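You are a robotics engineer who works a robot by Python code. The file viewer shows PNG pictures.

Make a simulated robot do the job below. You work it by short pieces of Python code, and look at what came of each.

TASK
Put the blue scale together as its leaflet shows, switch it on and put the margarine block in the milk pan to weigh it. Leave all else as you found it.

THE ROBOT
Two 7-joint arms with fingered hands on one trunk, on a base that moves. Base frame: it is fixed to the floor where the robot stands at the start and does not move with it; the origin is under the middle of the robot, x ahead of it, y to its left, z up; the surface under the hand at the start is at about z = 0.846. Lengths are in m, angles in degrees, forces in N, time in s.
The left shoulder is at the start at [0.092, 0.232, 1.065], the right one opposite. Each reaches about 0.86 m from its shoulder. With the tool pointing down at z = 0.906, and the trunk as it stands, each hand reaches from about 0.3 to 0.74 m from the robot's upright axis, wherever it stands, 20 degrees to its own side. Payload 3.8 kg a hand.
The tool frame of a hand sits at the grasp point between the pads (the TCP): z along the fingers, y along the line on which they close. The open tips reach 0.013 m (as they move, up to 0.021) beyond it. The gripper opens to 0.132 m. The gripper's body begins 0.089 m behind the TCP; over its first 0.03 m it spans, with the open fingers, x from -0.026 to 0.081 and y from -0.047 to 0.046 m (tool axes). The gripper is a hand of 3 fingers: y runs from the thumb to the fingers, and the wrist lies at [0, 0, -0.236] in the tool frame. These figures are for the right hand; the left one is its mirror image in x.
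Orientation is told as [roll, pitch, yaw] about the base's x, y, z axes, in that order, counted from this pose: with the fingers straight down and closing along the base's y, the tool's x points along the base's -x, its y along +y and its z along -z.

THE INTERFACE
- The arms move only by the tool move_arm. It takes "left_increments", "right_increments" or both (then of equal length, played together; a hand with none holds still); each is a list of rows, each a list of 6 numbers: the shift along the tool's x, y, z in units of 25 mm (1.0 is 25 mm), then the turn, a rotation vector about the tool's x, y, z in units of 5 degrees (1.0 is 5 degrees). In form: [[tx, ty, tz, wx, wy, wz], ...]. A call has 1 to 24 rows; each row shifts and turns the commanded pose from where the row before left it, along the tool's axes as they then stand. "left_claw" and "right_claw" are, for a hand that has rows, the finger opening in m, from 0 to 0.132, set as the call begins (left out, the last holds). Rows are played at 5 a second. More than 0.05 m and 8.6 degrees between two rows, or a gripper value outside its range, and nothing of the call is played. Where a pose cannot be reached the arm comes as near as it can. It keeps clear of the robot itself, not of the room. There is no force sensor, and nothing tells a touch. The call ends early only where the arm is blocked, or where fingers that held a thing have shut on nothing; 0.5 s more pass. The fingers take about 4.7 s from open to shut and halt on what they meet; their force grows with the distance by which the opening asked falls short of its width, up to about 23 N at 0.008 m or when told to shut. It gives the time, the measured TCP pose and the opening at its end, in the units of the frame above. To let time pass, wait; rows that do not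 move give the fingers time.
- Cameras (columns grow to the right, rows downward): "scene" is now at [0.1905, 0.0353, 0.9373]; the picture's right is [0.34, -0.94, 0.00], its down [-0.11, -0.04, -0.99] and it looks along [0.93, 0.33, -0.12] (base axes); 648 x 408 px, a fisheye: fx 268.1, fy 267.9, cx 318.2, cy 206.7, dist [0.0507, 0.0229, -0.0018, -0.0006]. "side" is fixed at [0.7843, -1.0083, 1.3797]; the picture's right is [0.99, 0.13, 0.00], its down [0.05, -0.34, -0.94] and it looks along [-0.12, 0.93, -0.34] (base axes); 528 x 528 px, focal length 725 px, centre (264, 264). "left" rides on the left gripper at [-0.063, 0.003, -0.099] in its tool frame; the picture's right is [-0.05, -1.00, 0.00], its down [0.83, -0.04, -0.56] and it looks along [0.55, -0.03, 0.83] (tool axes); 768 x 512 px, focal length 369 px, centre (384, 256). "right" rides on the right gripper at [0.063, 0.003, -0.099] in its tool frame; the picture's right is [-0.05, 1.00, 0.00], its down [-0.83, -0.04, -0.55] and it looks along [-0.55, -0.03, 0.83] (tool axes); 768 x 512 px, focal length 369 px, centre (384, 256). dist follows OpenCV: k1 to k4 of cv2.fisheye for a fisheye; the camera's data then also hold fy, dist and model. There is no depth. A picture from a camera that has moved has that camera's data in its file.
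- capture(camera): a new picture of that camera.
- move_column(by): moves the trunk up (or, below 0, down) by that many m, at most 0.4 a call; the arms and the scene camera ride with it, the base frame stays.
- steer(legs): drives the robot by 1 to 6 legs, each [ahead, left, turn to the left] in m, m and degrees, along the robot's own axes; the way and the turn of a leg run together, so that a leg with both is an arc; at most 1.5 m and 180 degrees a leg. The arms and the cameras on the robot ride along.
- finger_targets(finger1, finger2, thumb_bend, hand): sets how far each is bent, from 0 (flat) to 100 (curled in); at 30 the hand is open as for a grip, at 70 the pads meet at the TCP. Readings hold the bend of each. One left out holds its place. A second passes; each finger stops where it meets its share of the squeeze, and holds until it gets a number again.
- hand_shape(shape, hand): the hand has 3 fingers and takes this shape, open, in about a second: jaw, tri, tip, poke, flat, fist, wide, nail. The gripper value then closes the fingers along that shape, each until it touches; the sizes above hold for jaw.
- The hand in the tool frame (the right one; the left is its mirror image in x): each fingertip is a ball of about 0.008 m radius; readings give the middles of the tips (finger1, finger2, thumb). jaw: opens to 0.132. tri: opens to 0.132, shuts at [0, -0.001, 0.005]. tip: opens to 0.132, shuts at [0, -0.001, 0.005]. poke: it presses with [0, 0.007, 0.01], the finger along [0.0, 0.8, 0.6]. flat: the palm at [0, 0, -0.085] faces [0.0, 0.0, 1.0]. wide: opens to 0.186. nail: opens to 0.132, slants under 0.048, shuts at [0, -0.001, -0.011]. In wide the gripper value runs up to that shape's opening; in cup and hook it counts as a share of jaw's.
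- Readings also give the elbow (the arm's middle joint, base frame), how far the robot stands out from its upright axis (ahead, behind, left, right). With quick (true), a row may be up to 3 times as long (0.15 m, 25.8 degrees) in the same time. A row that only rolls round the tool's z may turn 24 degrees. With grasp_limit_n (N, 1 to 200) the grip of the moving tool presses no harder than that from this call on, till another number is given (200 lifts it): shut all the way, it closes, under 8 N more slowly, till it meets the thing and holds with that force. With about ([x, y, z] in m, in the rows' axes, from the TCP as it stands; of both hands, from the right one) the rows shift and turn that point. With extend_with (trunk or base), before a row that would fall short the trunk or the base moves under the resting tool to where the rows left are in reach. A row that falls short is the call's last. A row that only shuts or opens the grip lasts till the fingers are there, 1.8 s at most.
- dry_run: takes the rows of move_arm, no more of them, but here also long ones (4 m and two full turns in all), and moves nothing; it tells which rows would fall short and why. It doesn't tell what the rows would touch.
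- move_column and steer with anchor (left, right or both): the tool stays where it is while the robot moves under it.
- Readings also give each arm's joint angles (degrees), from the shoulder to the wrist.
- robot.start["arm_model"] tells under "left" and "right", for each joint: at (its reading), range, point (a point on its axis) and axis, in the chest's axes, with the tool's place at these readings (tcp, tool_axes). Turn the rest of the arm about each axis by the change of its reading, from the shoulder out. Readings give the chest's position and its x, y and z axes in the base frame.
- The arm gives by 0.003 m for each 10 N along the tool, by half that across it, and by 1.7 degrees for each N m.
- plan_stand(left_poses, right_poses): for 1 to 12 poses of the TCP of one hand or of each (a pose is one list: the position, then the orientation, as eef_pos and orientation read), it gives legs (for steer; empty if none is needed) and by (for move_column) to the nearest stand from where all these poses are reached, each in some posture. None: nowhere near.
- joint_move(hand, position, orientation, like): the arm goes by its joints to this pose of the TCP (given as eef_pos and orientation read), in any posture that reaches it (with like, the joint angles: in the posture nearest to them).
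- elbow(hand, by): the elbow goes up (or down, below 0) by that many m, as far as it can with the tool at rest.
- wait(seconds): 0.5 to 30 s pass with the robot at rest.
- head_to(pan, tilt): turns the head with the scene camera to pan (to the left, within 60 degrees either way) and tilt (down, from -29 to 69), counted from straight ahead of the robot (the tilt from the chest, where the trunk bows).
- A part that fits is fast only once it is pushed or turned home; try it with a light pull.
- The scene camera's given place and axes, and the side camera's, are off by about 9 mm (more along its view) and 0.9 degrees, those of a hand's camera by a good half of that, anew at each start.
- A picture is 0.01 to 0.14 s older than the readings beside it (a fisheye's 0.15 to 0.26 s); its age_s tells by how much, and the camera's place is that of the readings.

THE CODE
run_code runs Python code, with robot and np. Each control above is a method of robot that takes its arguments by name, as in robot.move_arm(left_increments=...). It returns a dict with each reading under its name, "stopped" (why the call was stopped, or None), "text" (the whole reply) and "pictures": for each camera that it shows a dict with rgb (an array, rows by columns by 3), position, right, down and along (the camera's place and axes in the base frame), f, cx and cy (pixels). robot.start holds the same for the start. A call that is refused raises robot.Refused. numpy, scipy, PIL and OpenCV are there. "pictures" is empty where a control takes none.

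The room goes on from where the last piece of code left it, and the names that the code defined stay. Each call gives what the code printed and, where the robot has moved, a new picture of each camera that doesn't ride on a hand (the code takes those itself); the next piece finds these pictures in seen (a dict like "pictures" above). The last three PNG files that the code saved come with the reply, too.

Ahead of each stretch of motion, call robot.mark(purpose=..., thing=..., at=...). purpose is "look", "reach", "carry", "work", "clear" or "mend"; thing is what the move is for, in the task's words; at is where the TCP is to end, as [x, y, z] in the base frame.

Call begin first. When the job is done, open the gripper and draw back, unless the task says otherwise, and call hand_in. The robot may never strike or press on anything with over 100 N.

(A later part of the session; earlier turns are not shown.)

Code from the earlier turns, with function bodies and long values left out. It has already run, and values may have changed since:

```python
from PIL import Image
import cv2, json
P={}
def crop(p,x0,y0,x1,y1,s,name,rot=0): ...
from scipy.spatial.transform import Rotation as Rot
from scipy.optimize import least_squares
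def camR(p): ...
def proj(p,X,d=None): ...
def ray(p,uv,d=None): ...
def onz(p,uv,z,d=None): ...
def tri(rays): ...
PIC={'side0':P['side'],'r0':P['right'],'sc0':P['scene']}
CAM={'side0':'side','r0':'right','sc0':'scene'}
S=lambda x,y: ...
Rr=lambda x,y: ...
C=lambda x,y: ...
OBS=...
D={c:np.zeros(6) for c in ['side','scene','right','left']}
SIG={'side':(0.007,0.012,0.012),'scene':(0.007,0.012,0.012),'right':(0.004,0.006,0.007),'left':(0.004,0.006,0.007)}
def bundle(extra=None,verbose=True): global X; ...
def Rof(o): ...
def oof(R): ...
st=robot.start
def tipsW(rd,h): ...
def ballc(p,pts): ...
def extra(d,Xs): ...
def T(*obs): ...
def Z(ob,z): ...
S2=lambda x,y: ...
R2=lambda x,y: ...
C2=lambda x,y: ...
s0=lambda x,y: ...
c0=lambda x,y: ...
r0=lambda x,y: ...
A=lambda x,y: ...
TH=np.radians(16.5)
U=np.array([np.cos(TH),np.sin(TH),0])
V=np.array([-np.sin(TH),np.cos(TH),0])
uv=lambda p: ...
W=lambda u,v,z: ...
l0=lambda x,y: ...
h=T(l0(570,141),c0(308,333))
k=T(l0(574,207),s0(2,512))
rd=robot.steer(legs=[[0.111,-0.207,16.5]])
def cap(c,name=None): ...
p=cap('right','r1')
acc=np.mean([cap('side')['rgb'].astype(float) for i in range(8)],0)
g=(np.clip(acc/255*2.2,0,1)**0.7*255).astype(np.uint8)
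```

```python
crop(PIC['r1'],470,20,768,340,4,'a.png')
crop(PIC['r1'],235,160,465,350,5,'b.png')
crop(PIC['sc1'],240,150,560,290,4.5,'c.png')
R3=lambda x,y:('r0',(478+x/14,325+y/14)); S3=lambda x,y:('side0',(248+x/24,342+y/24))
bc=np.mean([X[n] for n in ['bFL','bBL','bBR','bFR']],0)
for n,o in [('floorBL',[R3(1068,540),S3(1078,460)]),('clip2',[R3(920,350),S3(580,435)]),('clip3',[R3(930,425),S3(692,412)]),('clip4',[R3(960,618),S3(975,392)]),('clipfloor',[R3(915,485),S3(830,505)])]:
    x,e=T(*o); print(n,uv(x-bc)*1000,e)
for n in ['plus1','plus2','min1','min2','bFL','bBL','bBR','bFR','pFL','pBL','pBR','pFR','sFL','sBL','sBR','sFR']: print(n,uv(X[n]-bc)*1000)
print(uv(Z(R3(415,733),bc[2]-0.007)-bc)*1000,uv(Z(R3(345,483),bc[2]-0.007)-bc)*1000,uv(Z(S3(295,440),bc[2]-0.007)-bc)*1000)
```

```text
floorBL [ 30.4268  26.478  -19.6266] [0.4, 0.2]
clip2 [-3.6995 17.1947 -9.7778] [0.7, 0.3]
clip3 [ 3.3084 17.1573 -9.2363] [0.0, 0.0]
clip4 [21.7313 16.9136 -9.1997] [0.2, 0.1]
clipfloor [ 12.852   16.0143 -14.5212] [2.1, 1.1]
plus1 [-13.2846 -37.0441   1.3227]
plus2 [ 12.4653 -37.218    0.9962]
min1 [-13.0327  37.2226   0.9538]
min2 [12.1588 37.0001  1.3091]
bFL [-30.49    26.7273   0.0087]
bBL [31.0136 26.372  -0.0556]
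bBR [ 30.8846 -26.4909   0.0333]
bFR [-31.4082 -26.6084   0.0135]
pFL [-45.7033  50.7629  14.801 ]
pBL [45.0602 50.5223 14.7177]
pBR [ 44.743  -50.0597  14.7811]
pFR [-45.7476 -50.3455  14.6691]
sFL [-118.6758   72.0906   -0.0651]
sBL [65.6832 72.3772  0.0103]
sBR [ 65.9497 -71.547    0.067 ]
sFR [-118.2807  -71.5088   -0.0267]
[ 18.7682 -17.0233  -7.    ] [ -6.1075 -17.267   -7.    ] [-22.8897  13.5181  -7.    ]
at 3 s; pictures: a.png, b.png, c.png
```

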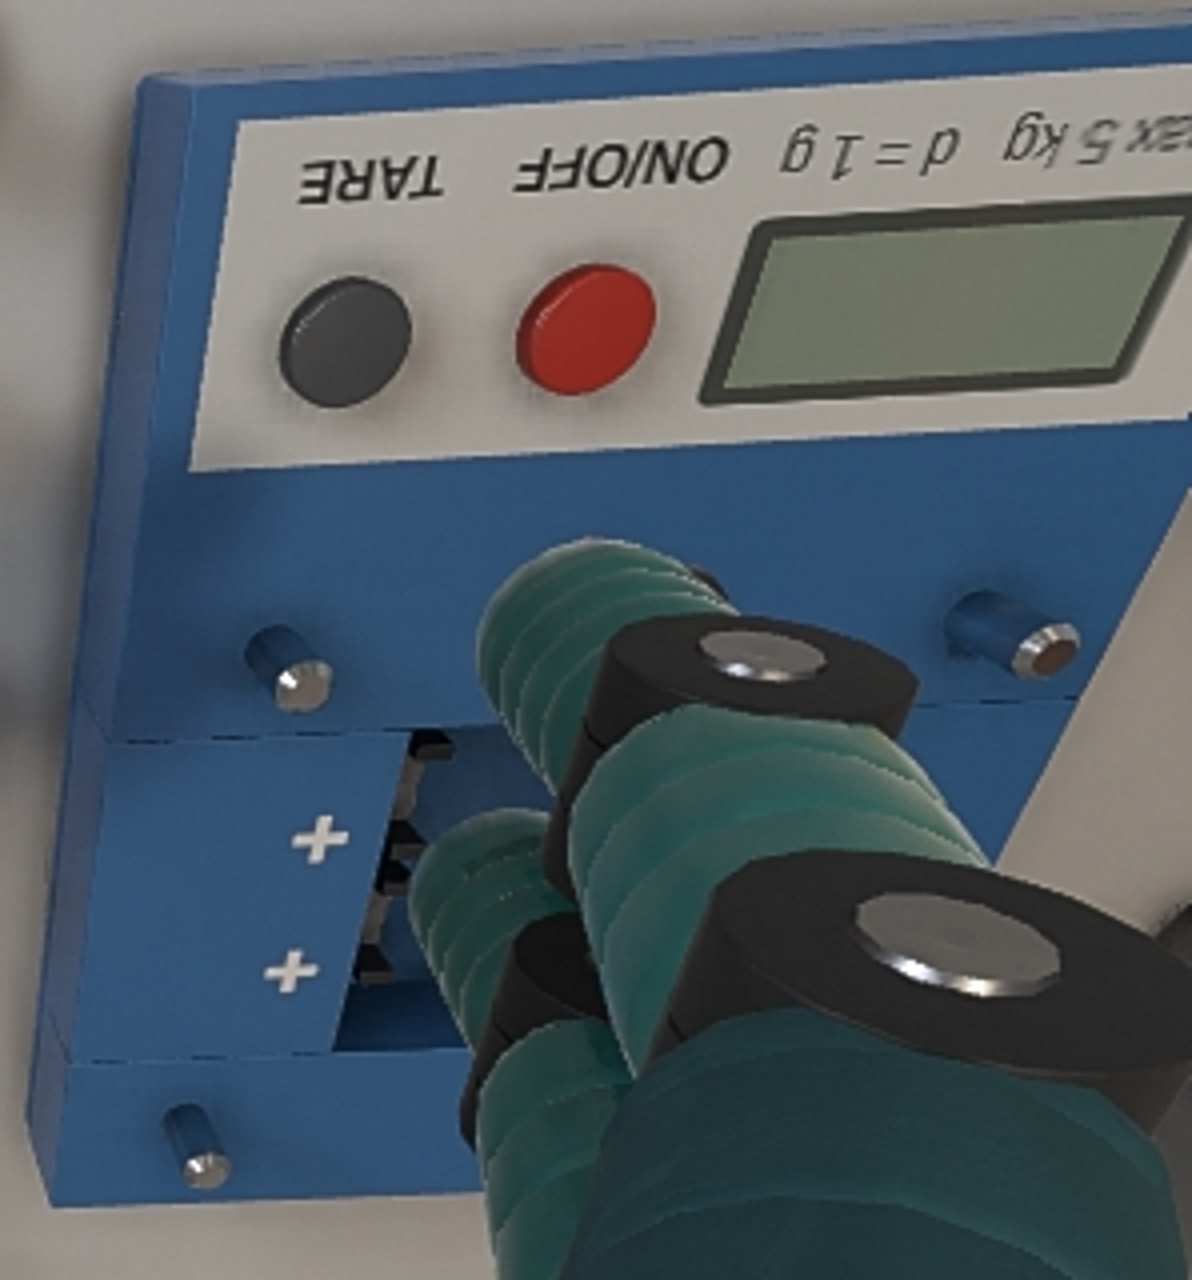

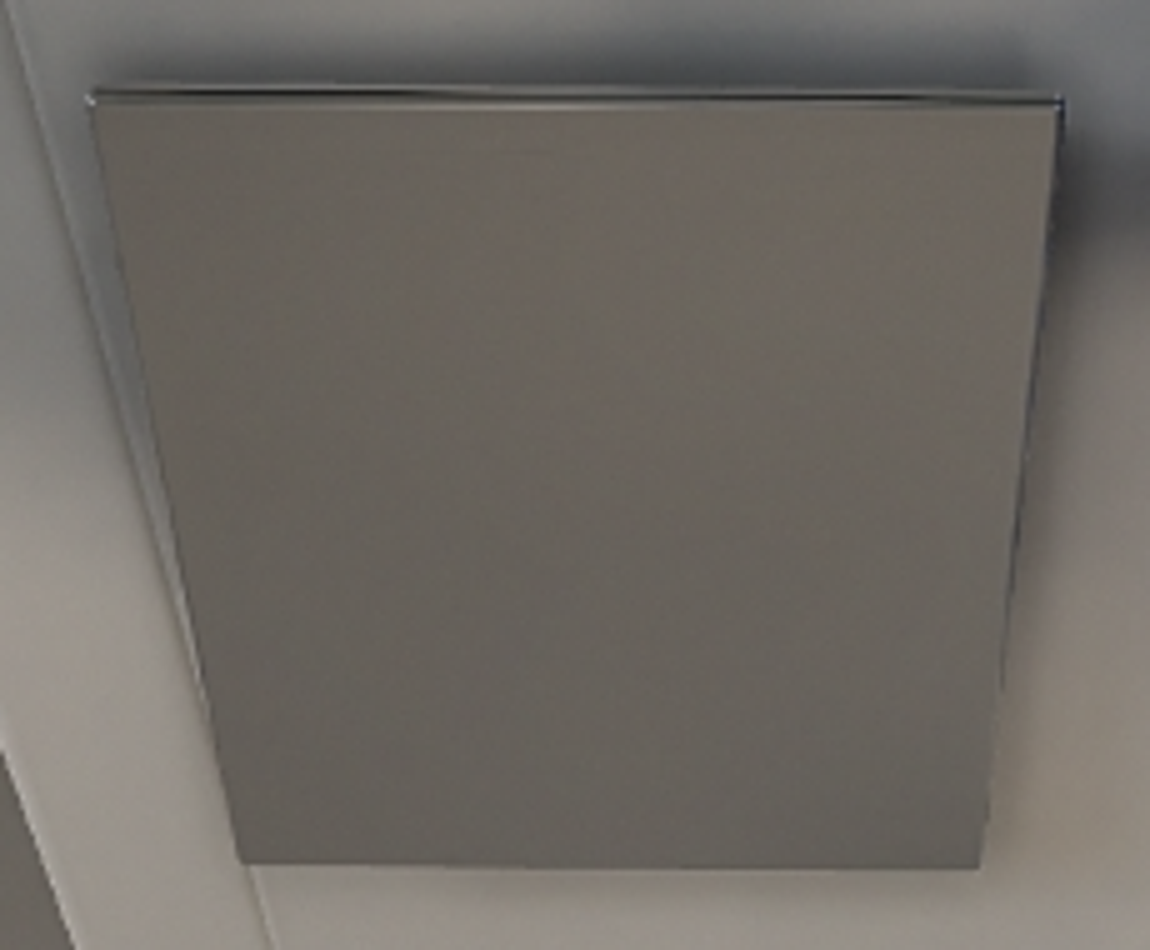

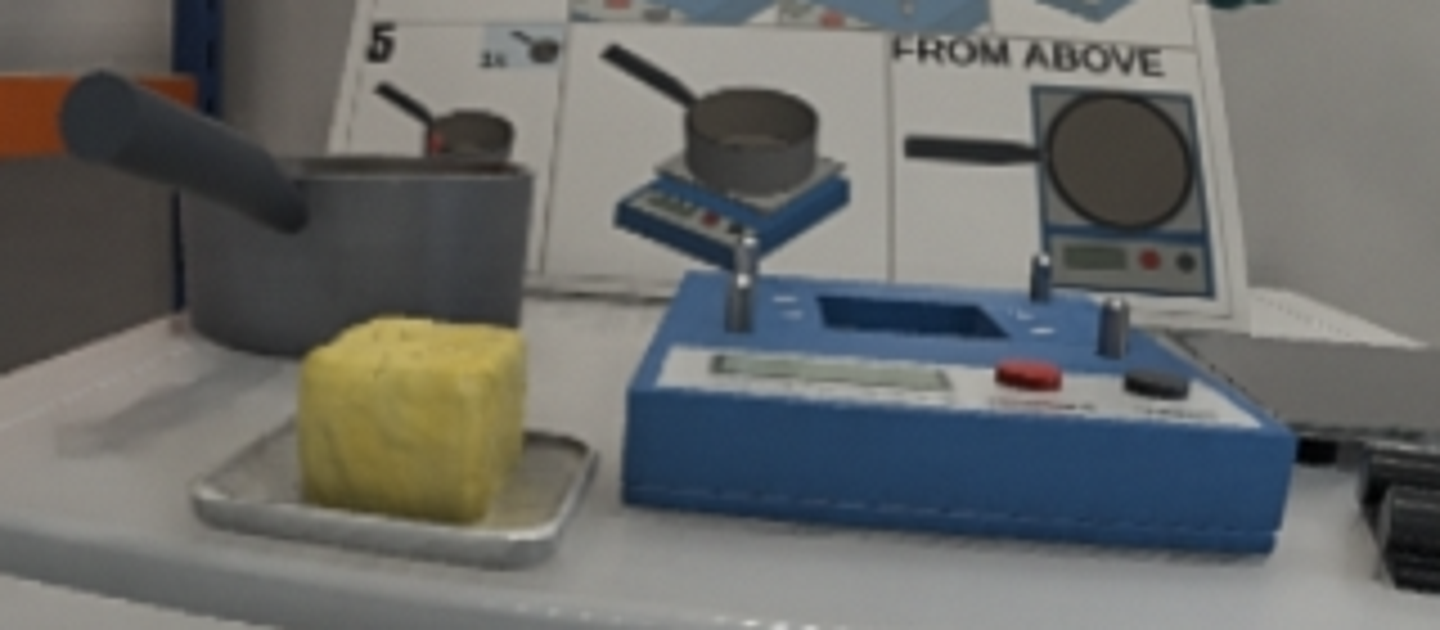

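```python
Ra=lambda x,y:('r1',(470+x/4,20+y/4)); Rb=lambda x,y:('r1',(235+x/5,160+y/5)); Rc=lambda x,y:('r1',(170+x/4.5,y/4.5)); Cc=lambda x,y:('sc1',(240+x/4.5,150+y/4.5))
def add(**k):
    for n,o in k.items(): OBS.setdefault(n,[]).extend(o if isinstance(o,list) else [o])
add(red=[Ra(591,334),Cc(1028,371)],tare=[Ra(349,347),Cc(1157,379)],sFR=[Ra(190,87),Cc(1296,433)],sBR=Ra(51,1206),pFR=[Ra(305,689),Cc(1115,299)],pBR=[Ra(208,1172),Cc(1041,254)],pFL=[Ra(1052,655),Cc(740,274)],
 bFR=Ra(409,731),bBR=[Ra(331,1051)],plus1=Ra(320,839),plus2=Ra(291,971),
 plFR=Rb(88,104),plFL=Rb(1060,108),plBL=Rb(980,868),plBR=Rb(241,863),
 cFR=Rc(64,30),cFL=Rc(590,29),cBL=Rc(654,637),cBR=Rc(215,637),sFL=Cc(627,391),sBL=Cc(687,271),
 c1p=[S2(226,487),R2(200,425),Rc(903,78)],c1m=[S2(345,215),R2(1090,408),Rc(1302,199)],
 c2p=[S2(612,514),R2(300,927),Rc(835,417)],c2m=[S2(715,240),R2(1125,908),Rc(1198,518)])
DP={}
def dd(k): return D[CAM[k]]+DP.get(k,np.zeros(6))
def bundle(verbose=True):
    global X
    names=[n for n in OBS if len(OBS[n])>1]; cams=list(D)
    pics=sorted({k for n in names for k,_ in OBS[n] if CAM[k]!='side'})
    x0=np.concatenate([D[c] for c in cams]+[DP.get(k,np.zeros(6)) for k in pics]+[tri([ray(PIC[k],u_,dd(k)) for k,u_ in OBS[n]]) for n in names])
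    o1=6*len(cams);o2=o1+6*len(pics)
    def un(x): return {c:x[6*i:6*i+6] for i,c in enumerate(cams)},{k:x[o1+6*i:o1+6*i+6] for i,k in enumerate(pics)},{n:x[o2+3*i:o2+3*i+3] for i,n in enumerate(names)}
    byp={}
    for n in names:
        for k,u_ in OBS[n]: byp.setdefault(k,[]).append((n,u_))
    def f(x):
        d,dp,Xs=un(x); r=[]
        for c in cams:
            s=SIG[c]; r+=list(d[c]/np.array([s[0],s[0],s[1],s[2],s[2],s[2]]))
        for k in pics: r+=list(dp[k]/np.array([.0007]*3+[.0015]*3))
        for k,l in byp.items():
            r+=list(((proj(PIC[k],np.array([Xs[n] for n,_ in l]),d[CAM[k]]+dp.get(k,0))-np.array([u_ for _,u_ in l]))/0.4).ravel())
        return np.array(r+list(extra(d,Xs)))
    s=least_squares(f,x0,loss='soft_l1',f_scale=2,x_scale=0.01)
    d,dp,X=un(s.x); D.update(d); DP.update(dp)
    for c in cams: print(c,D[c][:3]*1000,np.degrees(D[c][3:]))
    for c in pics: print(c,DP[c][:3]*1000,np.degrees(DP[c][3:]))
    if verbose:
        for n in names: print(n,X[n],[ (k,round(float(np.linalg.norm(proj(PIC[k],X[n],dd(k))-u_)),1)) for k,u_ in OBS[n]])
def T(*obs): 
    X_=tri([ray(PIC[k],u_,dd(k)) for k,u_ in obs]); return X_,[round(float(np.linalg.norm(proj(PIC[k],X_,dd(k))-u_)),1) for k,u_ in obs]
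def Z(ob,z): return onz(PIC[ob[0]],ob[1],z,dd(ob[0]))
bundle()
```

```text
side [ 4.9125  1.3149 -6.8477] [ 0.3632 -0.1356  0.6098]
scene [-0.5207 -2.8071 -3.065 ] [-0.887   0.1336 -0.6103]
right [1.8828 3.6134 0.7592] [ 0.1442 -0.0403  0.0205]
left [-0.  0.  0.] [ 0. -0.  0.]
r0 [ 0.1003  0.0201 -0.2209] [ 0.0742  0.0222 -0.0306]
r1 [ 0.2769  0.1454 -0.234 ] [-0.0699 -0.0079  0.0195]
sc0 [-0.2677 -0.076  -0.0155] [ 0.0062 -0.0357 -0.0063]
sc1 [ 0.803   0.5503 -0.0016] [-0.047   0.0838  0.0538]
red [ 0.5967 -0.0855  0.8808] [('side0', 0.3), ('r0', 0.6), ('sc0', 0.4), ('r1', 0.7), ('sc1', 0.1)]
tare [ 0.6055 -0.1148  0.8806] [('side0', 0.1), ('r0', 0.5), ('sc0', 0.2), ('r1', 0.5), ('sc1', 0.5)]
sFR [ 0.5835 -0.1456  0.8772] [('side0', 0.5), ('r0', 1.1), ('sc0', 0.5), ('r1', 1.0), ('sc1', 0.0)]
sBR [ 0.76   -0.0923  0.8774] [('side0', 0.3), ('r0', 0.4), ('r1', 0.2)]
sFL [ 0.542  -0.0071  0.8771] [('side0', 0.2), ('sc0', 0.2), ('sc1', 0.3)]
sBL [0.7187 0.0453 0.8773] [('side0', 0.4), ('sc0', 0.2), ('sc1', 0.2)]
pFR [ 0.647  -0.1038  0.892 ] [('side0', 0.4), ('r0', 0.3), ('sc0', 0.3), ('r1', 0.2), ('sc1', 0.3)]
pBR [ 0.7334 -0.0776  0.8923] [('side0', 0.5), ('r0', 0.3), ('sc0', 0.4), ('r1', 0.2), ('sc1', 0.4)]
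pFL [ 0.6183 -0.0069  0.8924] [('side0', 0.4), ('sc0', 0.3), ('r1', 0.1), ('sc1', 0.6)]
pBL [0.7052 0.0186 0.8921] [('side0', 0.3), ('sc0', 0.2)]
bFL [ 0.6396 -0.0253  0.8773] [('side0', 0.4), ('r0', 0.2)]
bBL [ 0.6987 -0.0081  0.8772] [('side0', 0.2), ('r0', 0.1)]
bBR [ 0.7135 -0.0588  0.8774] [('side0', 0.1), ('r0', 0.2), ('r1', 0.1)]
bFR [ 0.6543 -0.0769  0.8773] [('side0', 0.4), ('r0', 0.2), ('r1', 0.2)]
cFL [ 0.5947 -0.2533  0.8533] [('side0', 0.5), ('r0', 0.4), ('r1', 0.3)]
cBL [ 0.662  -0.2371  0.8534] [('side0', 0.5), ('r0', 0.5), ('r1', 0.2)]
cBR [ 0.6764 -0.2958  0.8532] [('side0', 0.3), ('r0', 0.3), ('r1', 0.1)]
cFR [ 0.609  -0.312   0.8532] [('side0', 0.2), ('r0', 0.2), ('sc0', 0.1), ('r1', 0.0)]
plFL [ 0.6643 -0.1518  0.863 ] [('side0', 0.3), ('r0', 0.2), ('r1', 0.2)]
plBL [ 0.7956 -0.1214  0.8629] [('side0', 0.4), ('r0', 0.8), ('r1', 0.8)]
plBR [ 0.8233 -0.2406  0.863 ] [('side0', 0.0), ('r0', 0.3), ('r1', 0.2)]
plFR [ 0.6924 -0.2712  0.863 ] [('side0', 0.4), ('r0', 0.4), ('r1', 0.5)]
plus1 [ 0.6743 -0.0818  0.8786] [('side0', 0.1), ('r0', 0.2), ('r1', 0.2)]
plus2 [ 0.6988 -0.0744  0.8785] [('side0', 0.2), ('r0', 0.1), ('r1', 0.1)]
min1 [ 0.6533 -0.0103  0.8783] [('side0', 0.0), ('r0', 0.0)]
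min2 [ 0.6775 -0.0033  0.8787] [('side0', 0.0), ('r0', 0.0)]
c1p [ 0.5908 -0.2176  0.8598] [('side0', 0.2), ('r0', 0.3), ('r1', 0.3)]
c1m [ 0.5916 -0.1696  0.8601] [('side0', 0.5), ('r0', 0.5), ('r1', 0.4)]
c2p [ 0.6274 -0.2181  0.8598] [('side0', 0.2), ('r0', 0.2), ('r1', 0.2)]
c2m [ 0.6284 -0.1703  0.8598] [('side0', 0.3), ('r0', 0.2), ('r1', 0.2)]
at 3 s; pictures: none, as the robot has not moved
```

```python
from scipy.spatial.transform import Slerp
CMD={h:(np.array(rd[h+'_eef_pos']),Rof(rd[h+'_orientation'])) for h in ['left','right']}
def sync(h): CMD[h]=(np.array(rd[h+'_eef_pos']),Rof(rd[h+'_orientation']))
def rows_of(start,poses):
    p,R=start; out=[]
    for q,Q in poses:
        out.append([float(x) for x in np.concatenate([R.T@(q-p)/0.025,np.degrees(Rot.from_matrix(R.T@Q).as_rotvec())/5])]); p,R=q,Q
    return out
def curve(start,vias,step=0.03,dang=8.0,blend=0.25,ease=True,n=None):
    pts=[start]+[(np.array(p,float),R) for p,R in vias]
    L=[max(np.linalg.norm(b[0]-a[0])/step,np.degrees(Rot.from_matrix(a[1].T@b[1]).magnitude())/dang,1e-4) for a,b in zip(pts,pts[1:])]
    s=np.concatenate([[0],np.cumsum(L)]); tot=s[-1]
    Pp=np.array([p for p,_ in pts]); sl=Slerp(s,Rot.from_matrix([R for _,R in pts]))
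    if n is None: n=int(np.ceil(tot+(1.5 if ease and tot>1 else 0)))
    n=max(n,1)
    w=np.ones(n)
    if ease and n>=3: w[0]=0.5;w[-1]=0.35
    if ease and n>=5: w[-2]=0.75
    t=np.cumsum(w)/w.sum()*tot; out=[]
    for ti in t:
        hw=min(blend*4,ti,tot-ti) if len(vias)>1 else 0
        ts=np.clip(ti+np.linspace(-hw,hw,9),0,tot)
        out.append((np.array([np.interp(ts,s,Pp[:,i]).mean() for i in range(3)]),sl(ts).mean().as_matrix()))
    out[-1]=pts[-1]
    return out
def show(h):
    print('t',rd['time'],'stopped',rd['stopped'],'| pos',rd[h+'_eef_pos'],rd[h+'_orientation'],'cmd',CMD[h][0],oof(CMD[h][1]).round(1),'open',rd[h+'_opening'],rd[h+'_shape'],rd[h+'_bend'])
    print('   tips',rd[h+'_fingertips'],'q',rd[h+'_joint angles'],'elbow',rd[h+'_elbow'])
def play(h,poses,claw=None,**kw):
    global rd
    rows=rows_of(CMD[h],poses); a={h+'_increments':rows}
    if claw is not None: a[h+'_claw']=claw
    rd=robot.move_arm(**a,**kw); CMD[h]=poses[-1]; show(h)
    if rd['stopped'] or 'short' in rd['text']: print(rd['text'])
    return rd
def go(h,vias,claw=None,step=0.03,dang=8.0,blend=0.25,n=None,ease=True,**kw):
    return play(h,curve(CMD[h],vias,step,dang,blend,ease,n),claw,**kw)
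def dry(h,poses):
    r=robot.dry_run(**{h+'_increments':rows_of(CMD[h],[(np.array(p,float),R) for p,R in poses])}); print(r['text'])
def Ry(y): return Rof([0,0,y])
def mark(p,t,at): robot.mark(purpose=p,thing=t,at=[round(float(x),4) for x in at])
up=np.array([0,0,1.])
bc=(np.mean([X[n] for n in ['bFL','bBL','bBR','bFR']],0))
print(bc,np.mean([X[n] for n in ['pFL','pBL','pBR','pFR']],0))
for a,b in [('sFR','sBR'),('sFL','sBL'),('pFR','pBR'),('pFL','pBL'),('pFL','pFR'),('sFL','sFR'),('sBL','sBR')]: d_=X[b]-X[a];print(a,b,np.degrees(np.arctan2(d_[1],d_[0]))%90)
c2=(X['c2p']+X['c2m'])/2; c1=(X['c1p']+X['c1m'])/2
tilt=lambda a:Rot.from_rotvec(-V*np.radians(a)).as_matrix()@Ry(106.6)
print(tilt(12)[:,2])
dry('right',[(c2+up*0.04,Ry(88.9)),(c2+up*0.01,Ry(88.9)),(c2+up*0.065,Ry(88.9)),(bc+U*0.0126+up*0.05,tilt(12)),(bc+U*0.0126+up*0.01,tilt(12)),(bc-U*0.0126+up*0.05,tilt(-12)),(c1+up*0.065,Ry(88.9))])
```

```text
[ 0.6765 -0.0423  0.8773] [ 0.676  -0.0424  0.8922]
sFR sBR 16.786087437929147
sFL sBL 16.529911624142944
pFR pBR 16.84166310966859
pFL pBL 16.35477515172418
pFL pFR 16.528207938521078
sFL sFR 16.678620913412914
sBL sBR 16.674686515363675
[ 0.1993  0.0591 -0.9781]
every row is in reach
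right fingertips at the last pose, as now bent (base frame): [[0.518, -0.205, 0.92], [0.519, -0.181, 0.92], [0.667, -0.196, 0.92]]
at 3 s; pictures: scene, side
```

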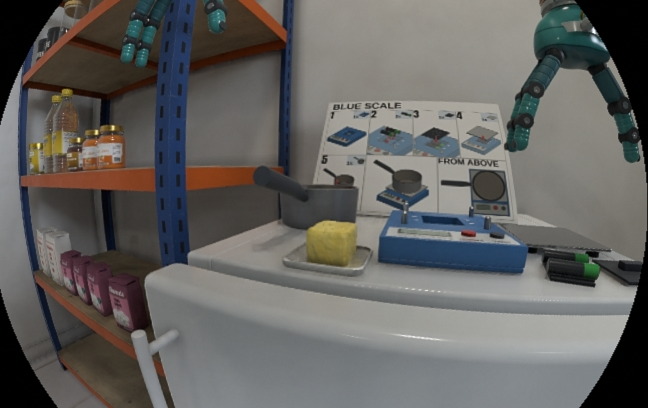

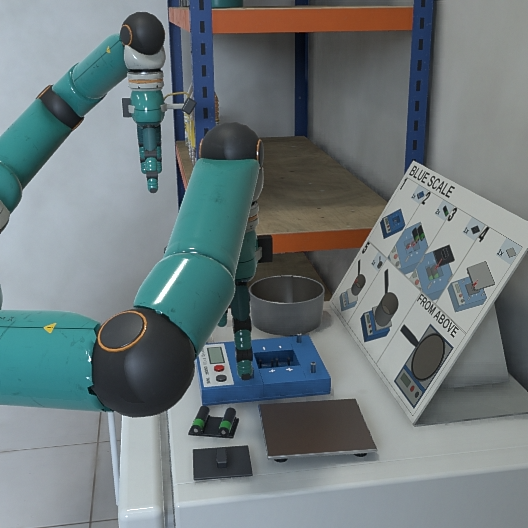

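```python
mark('reach','first battery',c2+up*0.011)
go('right',[(c2+up*0.042,Ry(88.9))],claw=0.021,n=16)
p=cap('right','r2')
def over(k,pts,name,box=None,s=2):
    im=PIC[k]['rgb']; x0,y0,x1,y1=box or (0,0,im.shape[1],im.shape[0])
    o=np.array(Image.fromarray(im[y0:y1,x0:x1]).resize((int((x1-x0)*s),int((y1-y0)*s)),Image.BICUBIC))
    for q in pts:
        a=(proj(PIC[k],np.array(q),dd(k))-[x0,y0])*s
        if np.abs(a).max()<1e4: cv2.drawMarker(o,(int(a[0]),int(a[1])),(255,0,255),cv2.MARKER_CROSS,9,1)
    Image.fromarray(o).save(name)
over('r2',list(X.values())+tipsW(rd,'right'),'a.png')
```

```text
t 6.1 stopped None | pos [0.6291, -0.1964, 0.9014] [0.1, 0.2, 89.0] cmd [ 0.6279 -0.1942  0.9018] [ 0.   0.  88.9] open 0.0229 jaw [64.0, 64.0, 63.0]
   tips [[0.0119, 0.0178, 0.0051], [-0.0116, 0.0175, 0.005], [0.0001, -0.0203, 0.0037]] q [112.0, 65.4, -62.9, 112.1, -80.3, 98.1, 91.0] elbow [0.6008, -0.49, 1.0917]
at 6 s; pictures: scene, side, a.png
```

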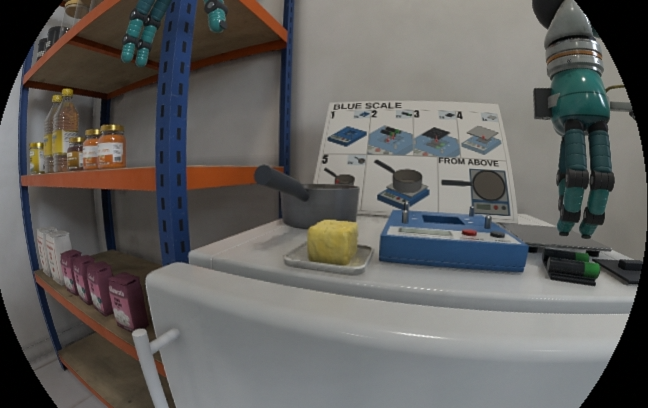

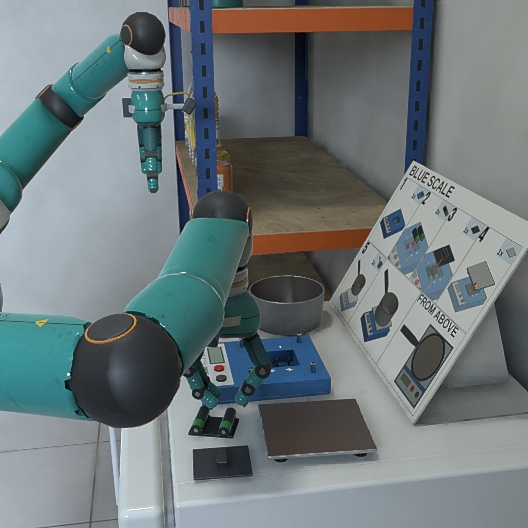

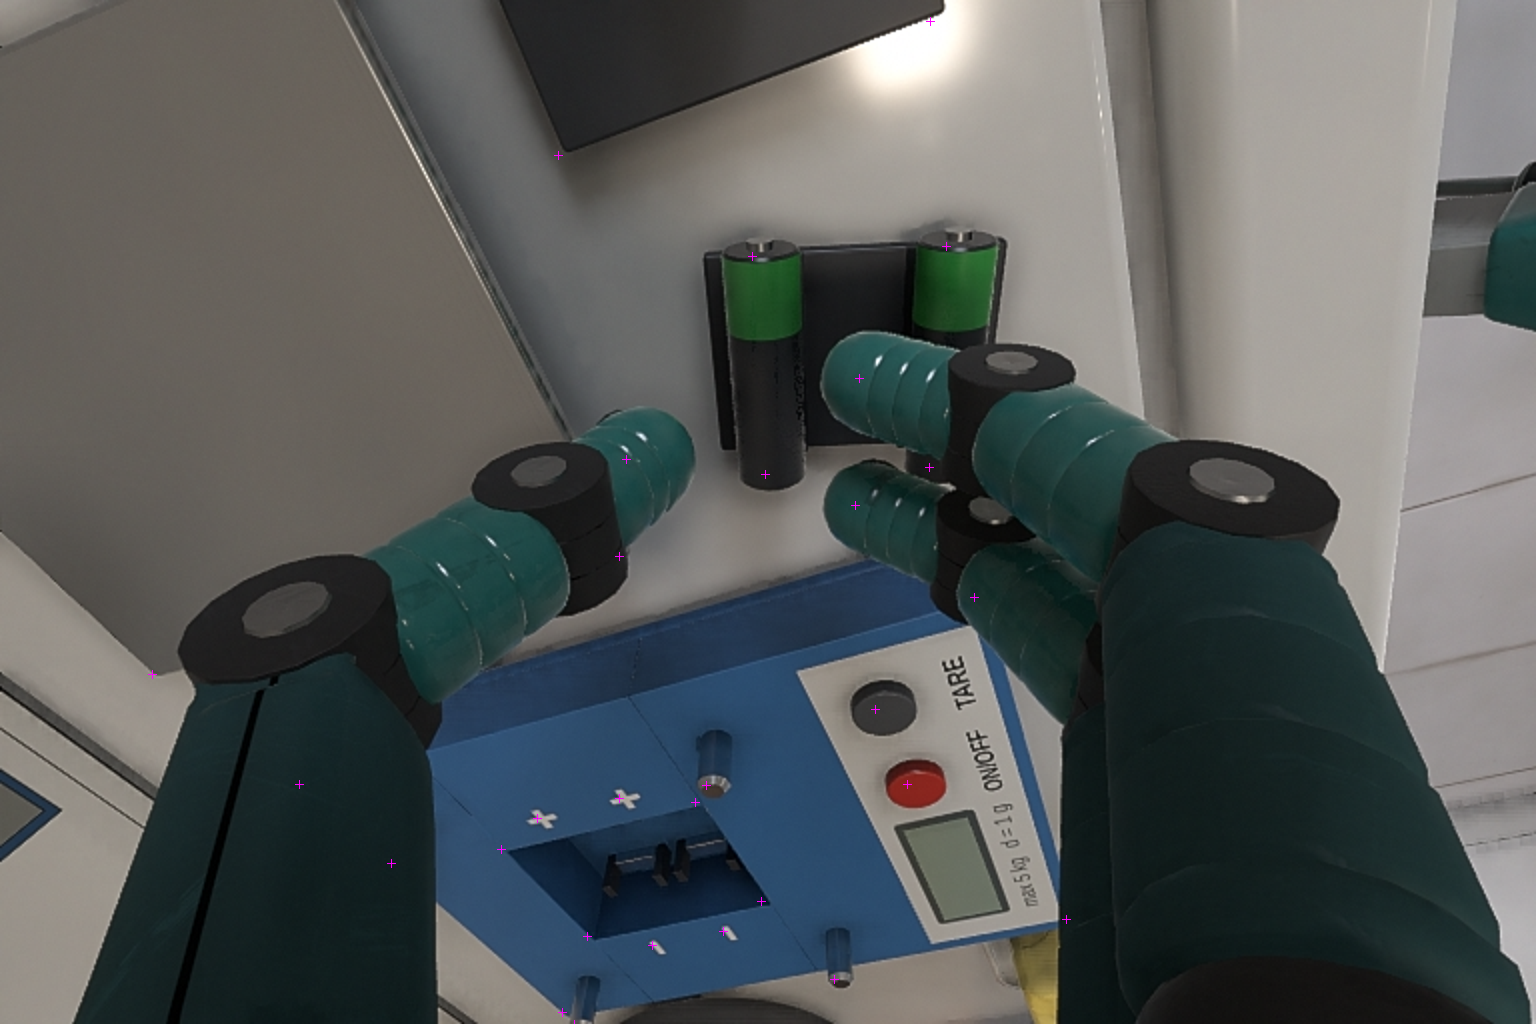

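```python
RD={}
def cap(c,name=None):
    global rd
    r=robot.capture(camera=c); p=r['pictures'][c]
    if 'right_eef_pos' in r: rd=r
    if name: PIC[name]=p;CAM[name]=c;RD[name]=r
    return p
p=cap('right','r2'); print(RD['r2']['text'])
Rt=Rof(rd['right_orientation']); print(Rt.T@(p['position']-rd['right_eef_pos']))
crop(p,340,100,520,290,7,'a.png')
crop(p,230,310,530,512,5,'b.png')
crop(p,260,0,490,260,5,'c.png')
```

```text
taken
[ 0.0624  0.0042 -0.1005]
at 6 s; pictures: a.png, b.png, c.png
```

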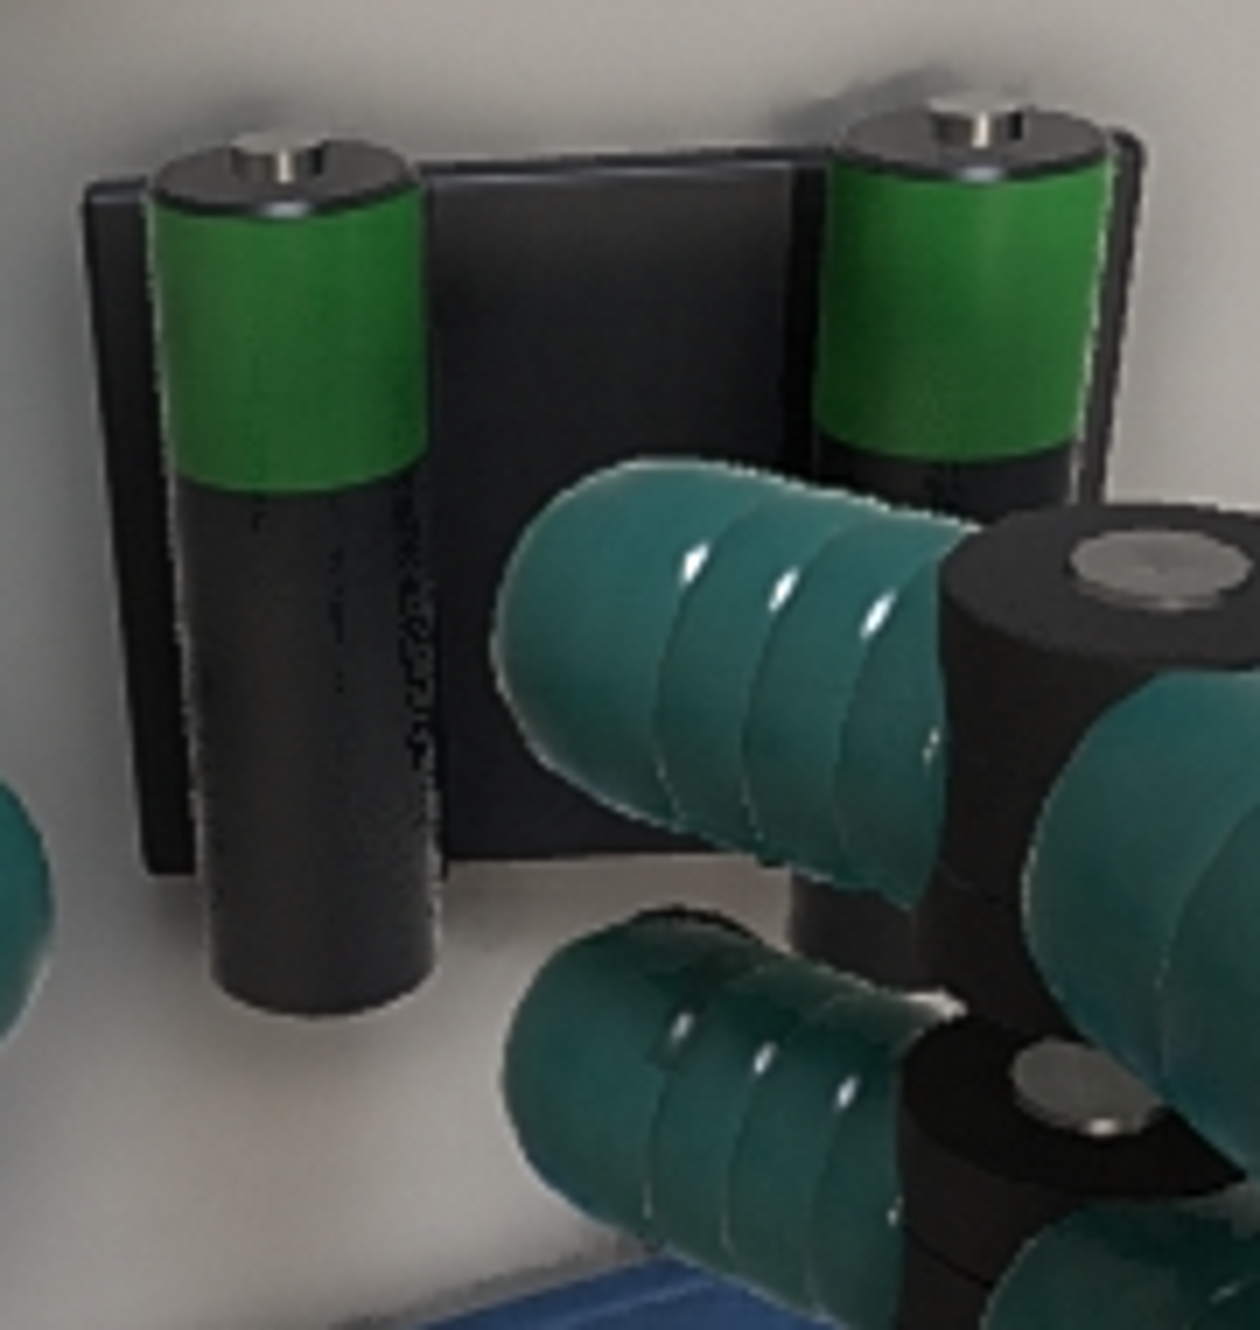

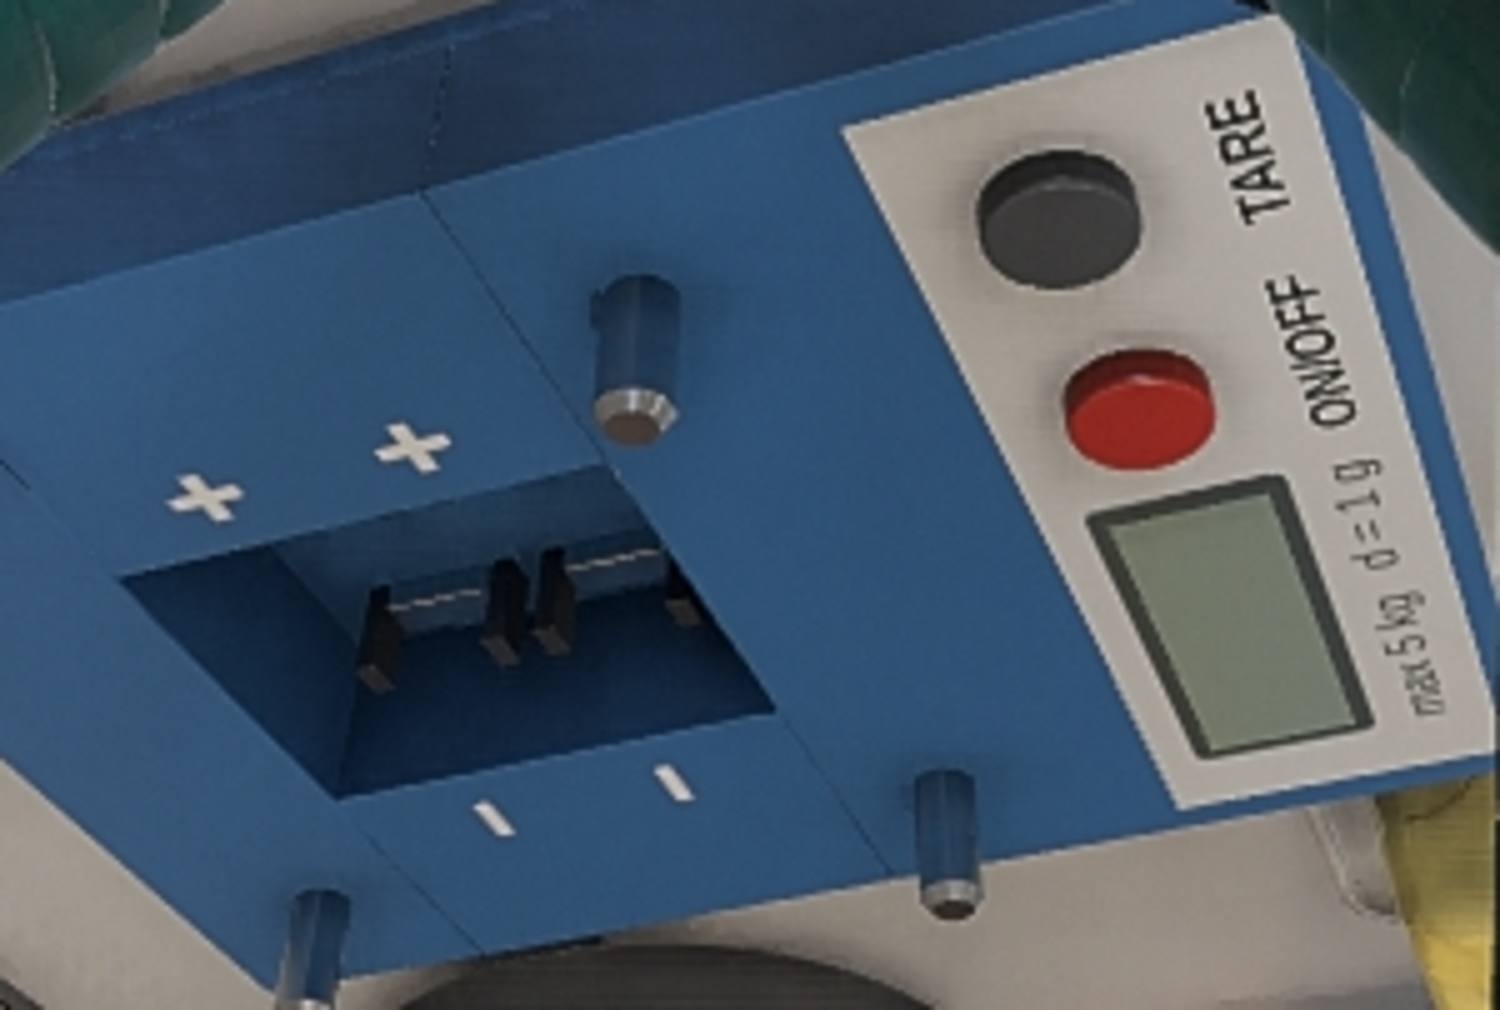

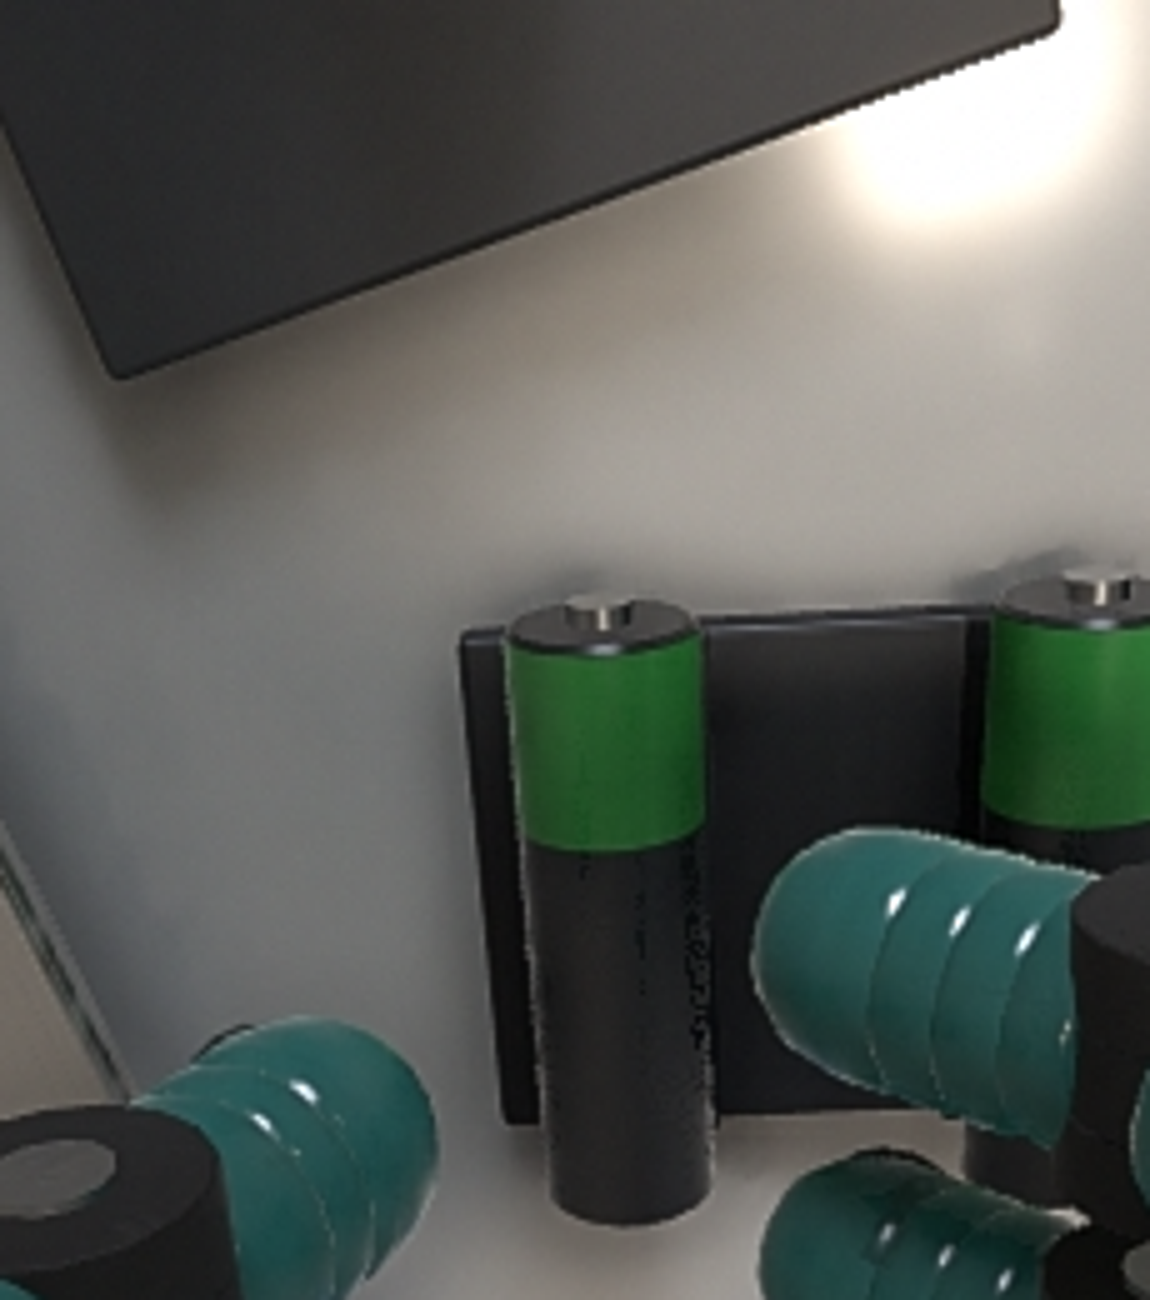

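```python
Ra=lambda x,y:('r2',(340+x/7,100+y/7)); Rb=lambda x,y:('r2',(230+x/5,310+y/5)); Rc=lambda x,y:('r2',(260+x/5,y/5))
add(c2p=Ra(284,175),c1p=Ra(974,138),c2m=Ra(324,962),cBL=Rc(113,376),cFL=Rc(1062,20),
 red=Rb(1141,422),tare=Rb(1062,232),pFR=Rb(634,429),pFL=Rb(954,910),bFR=Rb(606,464),bBR=Rb(119,579),bBL=Rb(339,800),bFL=Rb(778,712),
 plus1=Rb(413,448),plus2=Rb(205,498),min1=Rb(674,783),min2=Rb(493,818))
bundle()
Rt0=Rof(st['right_orientation']); HC={'right':(Rt0.T@(P['right']['position']-st['right_eef_pos']),Rt0.T@camR(P['right']))}
Rl0=Rof(st['left_orientation']); HC['left']=(Rl0.T@(P['left']['position']-st['left_eef_pos']),Rl0.T@camR(P['left']))
def toolpose(k,corr=False):
    p=PIC[k]; t=np.array(p['position']);R=camR(p)
    if corr and k in DP: t=t+R@DP[k][:3]; R=R@Rot.from_rotvec(DP[k][3:]).as_matrix()
    ct,cR=HC[CAM[k]]; Rt=R@cR.T; return t-Rt@ct,Rt
def intool(k,x): t,R=toolpose(k,True); return R.T@(x-t)
print(toolpose('r2')[0],oof(toolpose('r2')[1]),toolpose('r2',True)[0])
for n in ['c2p','c2m']: print(n,intool('r2',X[n])*1000)
for e in [[Ra(660,458),Ra(570,490),Ra(515,555),Ra(495,640),Ra(520,730),Ra(570,780)],[Ra(580,938),Ra(525,995),Ra(503,1075),Ra(525,1160),Ra(570,1210)],[Rc(310,1017),Rc(385,1045),Rc(425,1095),Rc(438,1145),Rc(425,1205)]]:
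    c,a=ballc(PIC['r2'],[q for _,q in e]); t,v=ray(PIC['r2'],c,dd('r2')); tt,Rt=toolpose('r2',True)
    t=Rt.T@(t-tt);v=Rt.T@v; s=(0.0047-t[2])/v[2]; print((t+s*v)*1000,s*np.sin(a)*1000)
```

```text
side [ 4.908   1.2107 -5.0543] [ 0.3435 -0.1648  0.6804]
scene [-0.1923 -2.816  -3.0255] [-0.884   0.1518 -0.6609]
right [2.4112 3.7067 0.884 ] [ 0.2047 -0.3015 -0.0327]
left [0. 0. 0.] [ 0. -0.  0.]
r0 [ 0.1667  0.0638 -0.7025] [ 0.0546  0.0371 -0.0366]
r1 [ 0.2571  0.225  -0.9351] [-0.0134  0.0342 -0.0092]
r2 [-0.7719 -0.2051  1.8582] [-0.0316 -0.1135  0.0273]
sc0 [-0.0389 -0.1472 -0.0604] [ 0.0071 -0.0036 -0.0159]
sc1 [ 0.9896  0.4392 -0.0355] [-0.0441  0.1053  0.0523]
red [ 0.5963 -0.0861  0.8812] [('side0', 0.4), ('r0', 0.7), ('sc0', 0.4), ('r1', 0.6), ('sc1', 0.1), ('r2', 0.3)]
tare [ 0.605  -0.1154  0.8811] [('side0', 0.1), ('r0', 0.6), ('sc0', 0.1), ('r1', 0.4), ('sc1', 0.5), ('r2', 0.1)]
sFR [ 0.583  -0.1461  0.8777] [('side0', 0.4), ('r0', 1.1), ('sc0', 0.4), ('r1', 0.9), ('sc1', 0.0)]
sBR [ 0.7591 -0.0932  0.8778] [('side0', 0.3), ('r0', 0.4), ('r1', 0.2)]
sFL [ 0.5416 -0.008   0.8776] [('side0', 0.2), ('sc0', 0.2), ('sc1', 0.3)]
sBL [0.718  0.0442 0.8777] [('side0', 0.3), ('sc0', 0.2), ('sc1', 0.2)]
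pFR [ 0.6465 -0.1044  0.8926] [('side0', 0.2), ('r0', 0.6), ('sc0', 0.3), ('r1', 0.5), ('sc1', 0.3), ('r2', 0.6)]
pBR [ 0.7326 -0.0785  0.8926] [('side0', 0.4), ('r0', 0.5), ('sc0', 0.4), ('r1', 0.2), ('sc1', 0.5)]
pFL [ 0.6179 -0.0079  0.8927] [('side0', 0.4), ('sc0', 0.2), ('r1', 0.3), ('sc1', 0.7), ('r2', 0.1)]
pBL [0.7045 0.0176 0.8926] [('side0', 0.4), ('sc0', 0.2)]
bFL [ 0.6384 -0.0264  0.8778] [('side0', 0.3), ('r0', 0.5), ('r2', 0.3)]
bBL [ 0.6971 -0.0093  0.8778] [('side0', 0.7), ('r0', 0.2), ('r2', 0.4)]
bBR [ 0.7126 -0.0598  0.8778] [('side0', 0.0), ('r0', 0.1), ('r1', 0.2), ('r2', 0.2)]
bFR [ 0.6536 -0.0777  0.8777] [('side0', 0.3), ('r0', 0.3), ('r1', 0.4), ('r2', 0.1)]
cFL [ 0.594  -0.254   0.8542] [('side0', 0.5), ('r0', 0.6), ('r1', 0.3), ('r2', 0.3)]
cBL [ 0.6612 -0.2375  0.8543] [('side0', 0.4), ('r0', 0.7), ('r1', 0.3), ('r2', 0.2)]
cBR [ 0.6758 -0.2964  0.854 ] [('side0', 0.4), ('r0', 0.3), ('r1', 0.1)]
cFR [ 0.6084 -0.3126  0.8541] [('side0', 0.2), ('r0', 0.2), ('sc0', 0.1), ('r1', 0.1)]
plFL [ 0.6637 -0.1525  0.8635] [('side0', 0.3), ('r0', 0.3), ('r1', 0.3)]
plBL [ 0.7946 -0.1224  0.8634] [('side0', 0.5), ('r0', 0.8), ('r1', 0.8)]
plBR [ 0.8224 -0.2413  0.8636] [('side0', 0.1), ('r0', 0.3), ('r1', 0.1)]
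plFR [ 0.6919 -0.2718  0.8636] [('side0', 0.5), ('r0', 0.4), ('r1', 0.5)]
plus1 [ 0.6739 -0.0824  0.8785] [('side0', 0.4), ('r0', 0.4), ('r1', 0.1), ('r2', 0.4)]
plus2 [ 0.6984 -0.0751  0.8784] [('side0', 0.2), ('r0', 0.2), ('r1', 0.3), ('r2', 0.2)]
min1 [ 0.6527 -0.0112  0.8783] [('side0', 0.2), ('r0', 0.1), ('r2', 0.2)]
min2 [ 0.6772 -0.0041  0.8784] [('side0', 0.4), ('r0', 0.1), ('r2', 0.2)]
c1p [ 0.5904 -0.2182  0.8601] [('side0', 0.0), ('r0', 0.4), ('r1', 0.6), ('r2', 0.3)]
c1m [ 0.5911 -0.1702  0.8607] [('side0', 0.5), ('r0', 0.5), ('r1', 0.4)]
c2p [ 0.627  -0.2189  0.8603] [('side0', 0.0), ('r0', 0.3), ('r1', 0.5), ('r2', 0.3)]
c2m [ 0.628  -0.1708  0.8605] [('side0', 0.3), ('r0', 0.1), ('r1', 0.5), ('r2', 0.5)]
[ 0.6278 -0.1961  0.9009] [ 0.2059  0.142  89.1631] [ 0.6289 -0.1952  0.8993]
c2p [23.6077  1.4812 39.0941]
c2m [-24.5095   1.255   38.7276]
[11.5317 18.3128  4.7   ] 7.682418216863961
[-12.0178  18.8654   4.7   ] 8.165631783566974
[ -0.4896 -19.2754   4.7   ] 8.708373788844273
at 6 s; pictures: none, as the robot has not moved
```

```python
for k in ['r0','r1','r2','sc0','sc1']: print(k,PIC[k]['position'],PIC[k]['along'])
print(cap('scene','sc2')['position'],cap('left')['position'],cap('right')['position'],seen['scene']['position'])
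cap('side','side2')
over('side2',tipsW(rd,'right')+[X['c2p'],X['c2m'],X['c1p']],'a.png',(180,370,270,445),14)
over('sc2',tipsW(rd,'right')+[X['c2p'],X['c2m'],X['c1p']],'b.png',(530,190,630,290),12)
```

```text
r0 [ 0.4199 -0.1499  1.0815] [ 0.5567 -0.03   -0.8302]
r1 [ 0.5827 -0.2146  1.0811] [ 0.5421  0.1315 -0.8299]
r2 [ 0.624  -0.2584  1.0021] [ 0.0351  0.5527 -0.8327]
sc0 [0.1905 0.0353 0.9373] [ 0.9347  0.3338 -0.122 ]
sc1 [ 0.3095 -0.1026  0.9373] [ 0.8004  0.5869 -0.1218]
[ 0.3101 -0.1033  0.9362] [0.4892 0.225  1.1957] [ 0.624  -0.2584  1.0021] [ 0.3101 -0.1033  0.9362]
at 6 s; pictures: a.png, b.png
```

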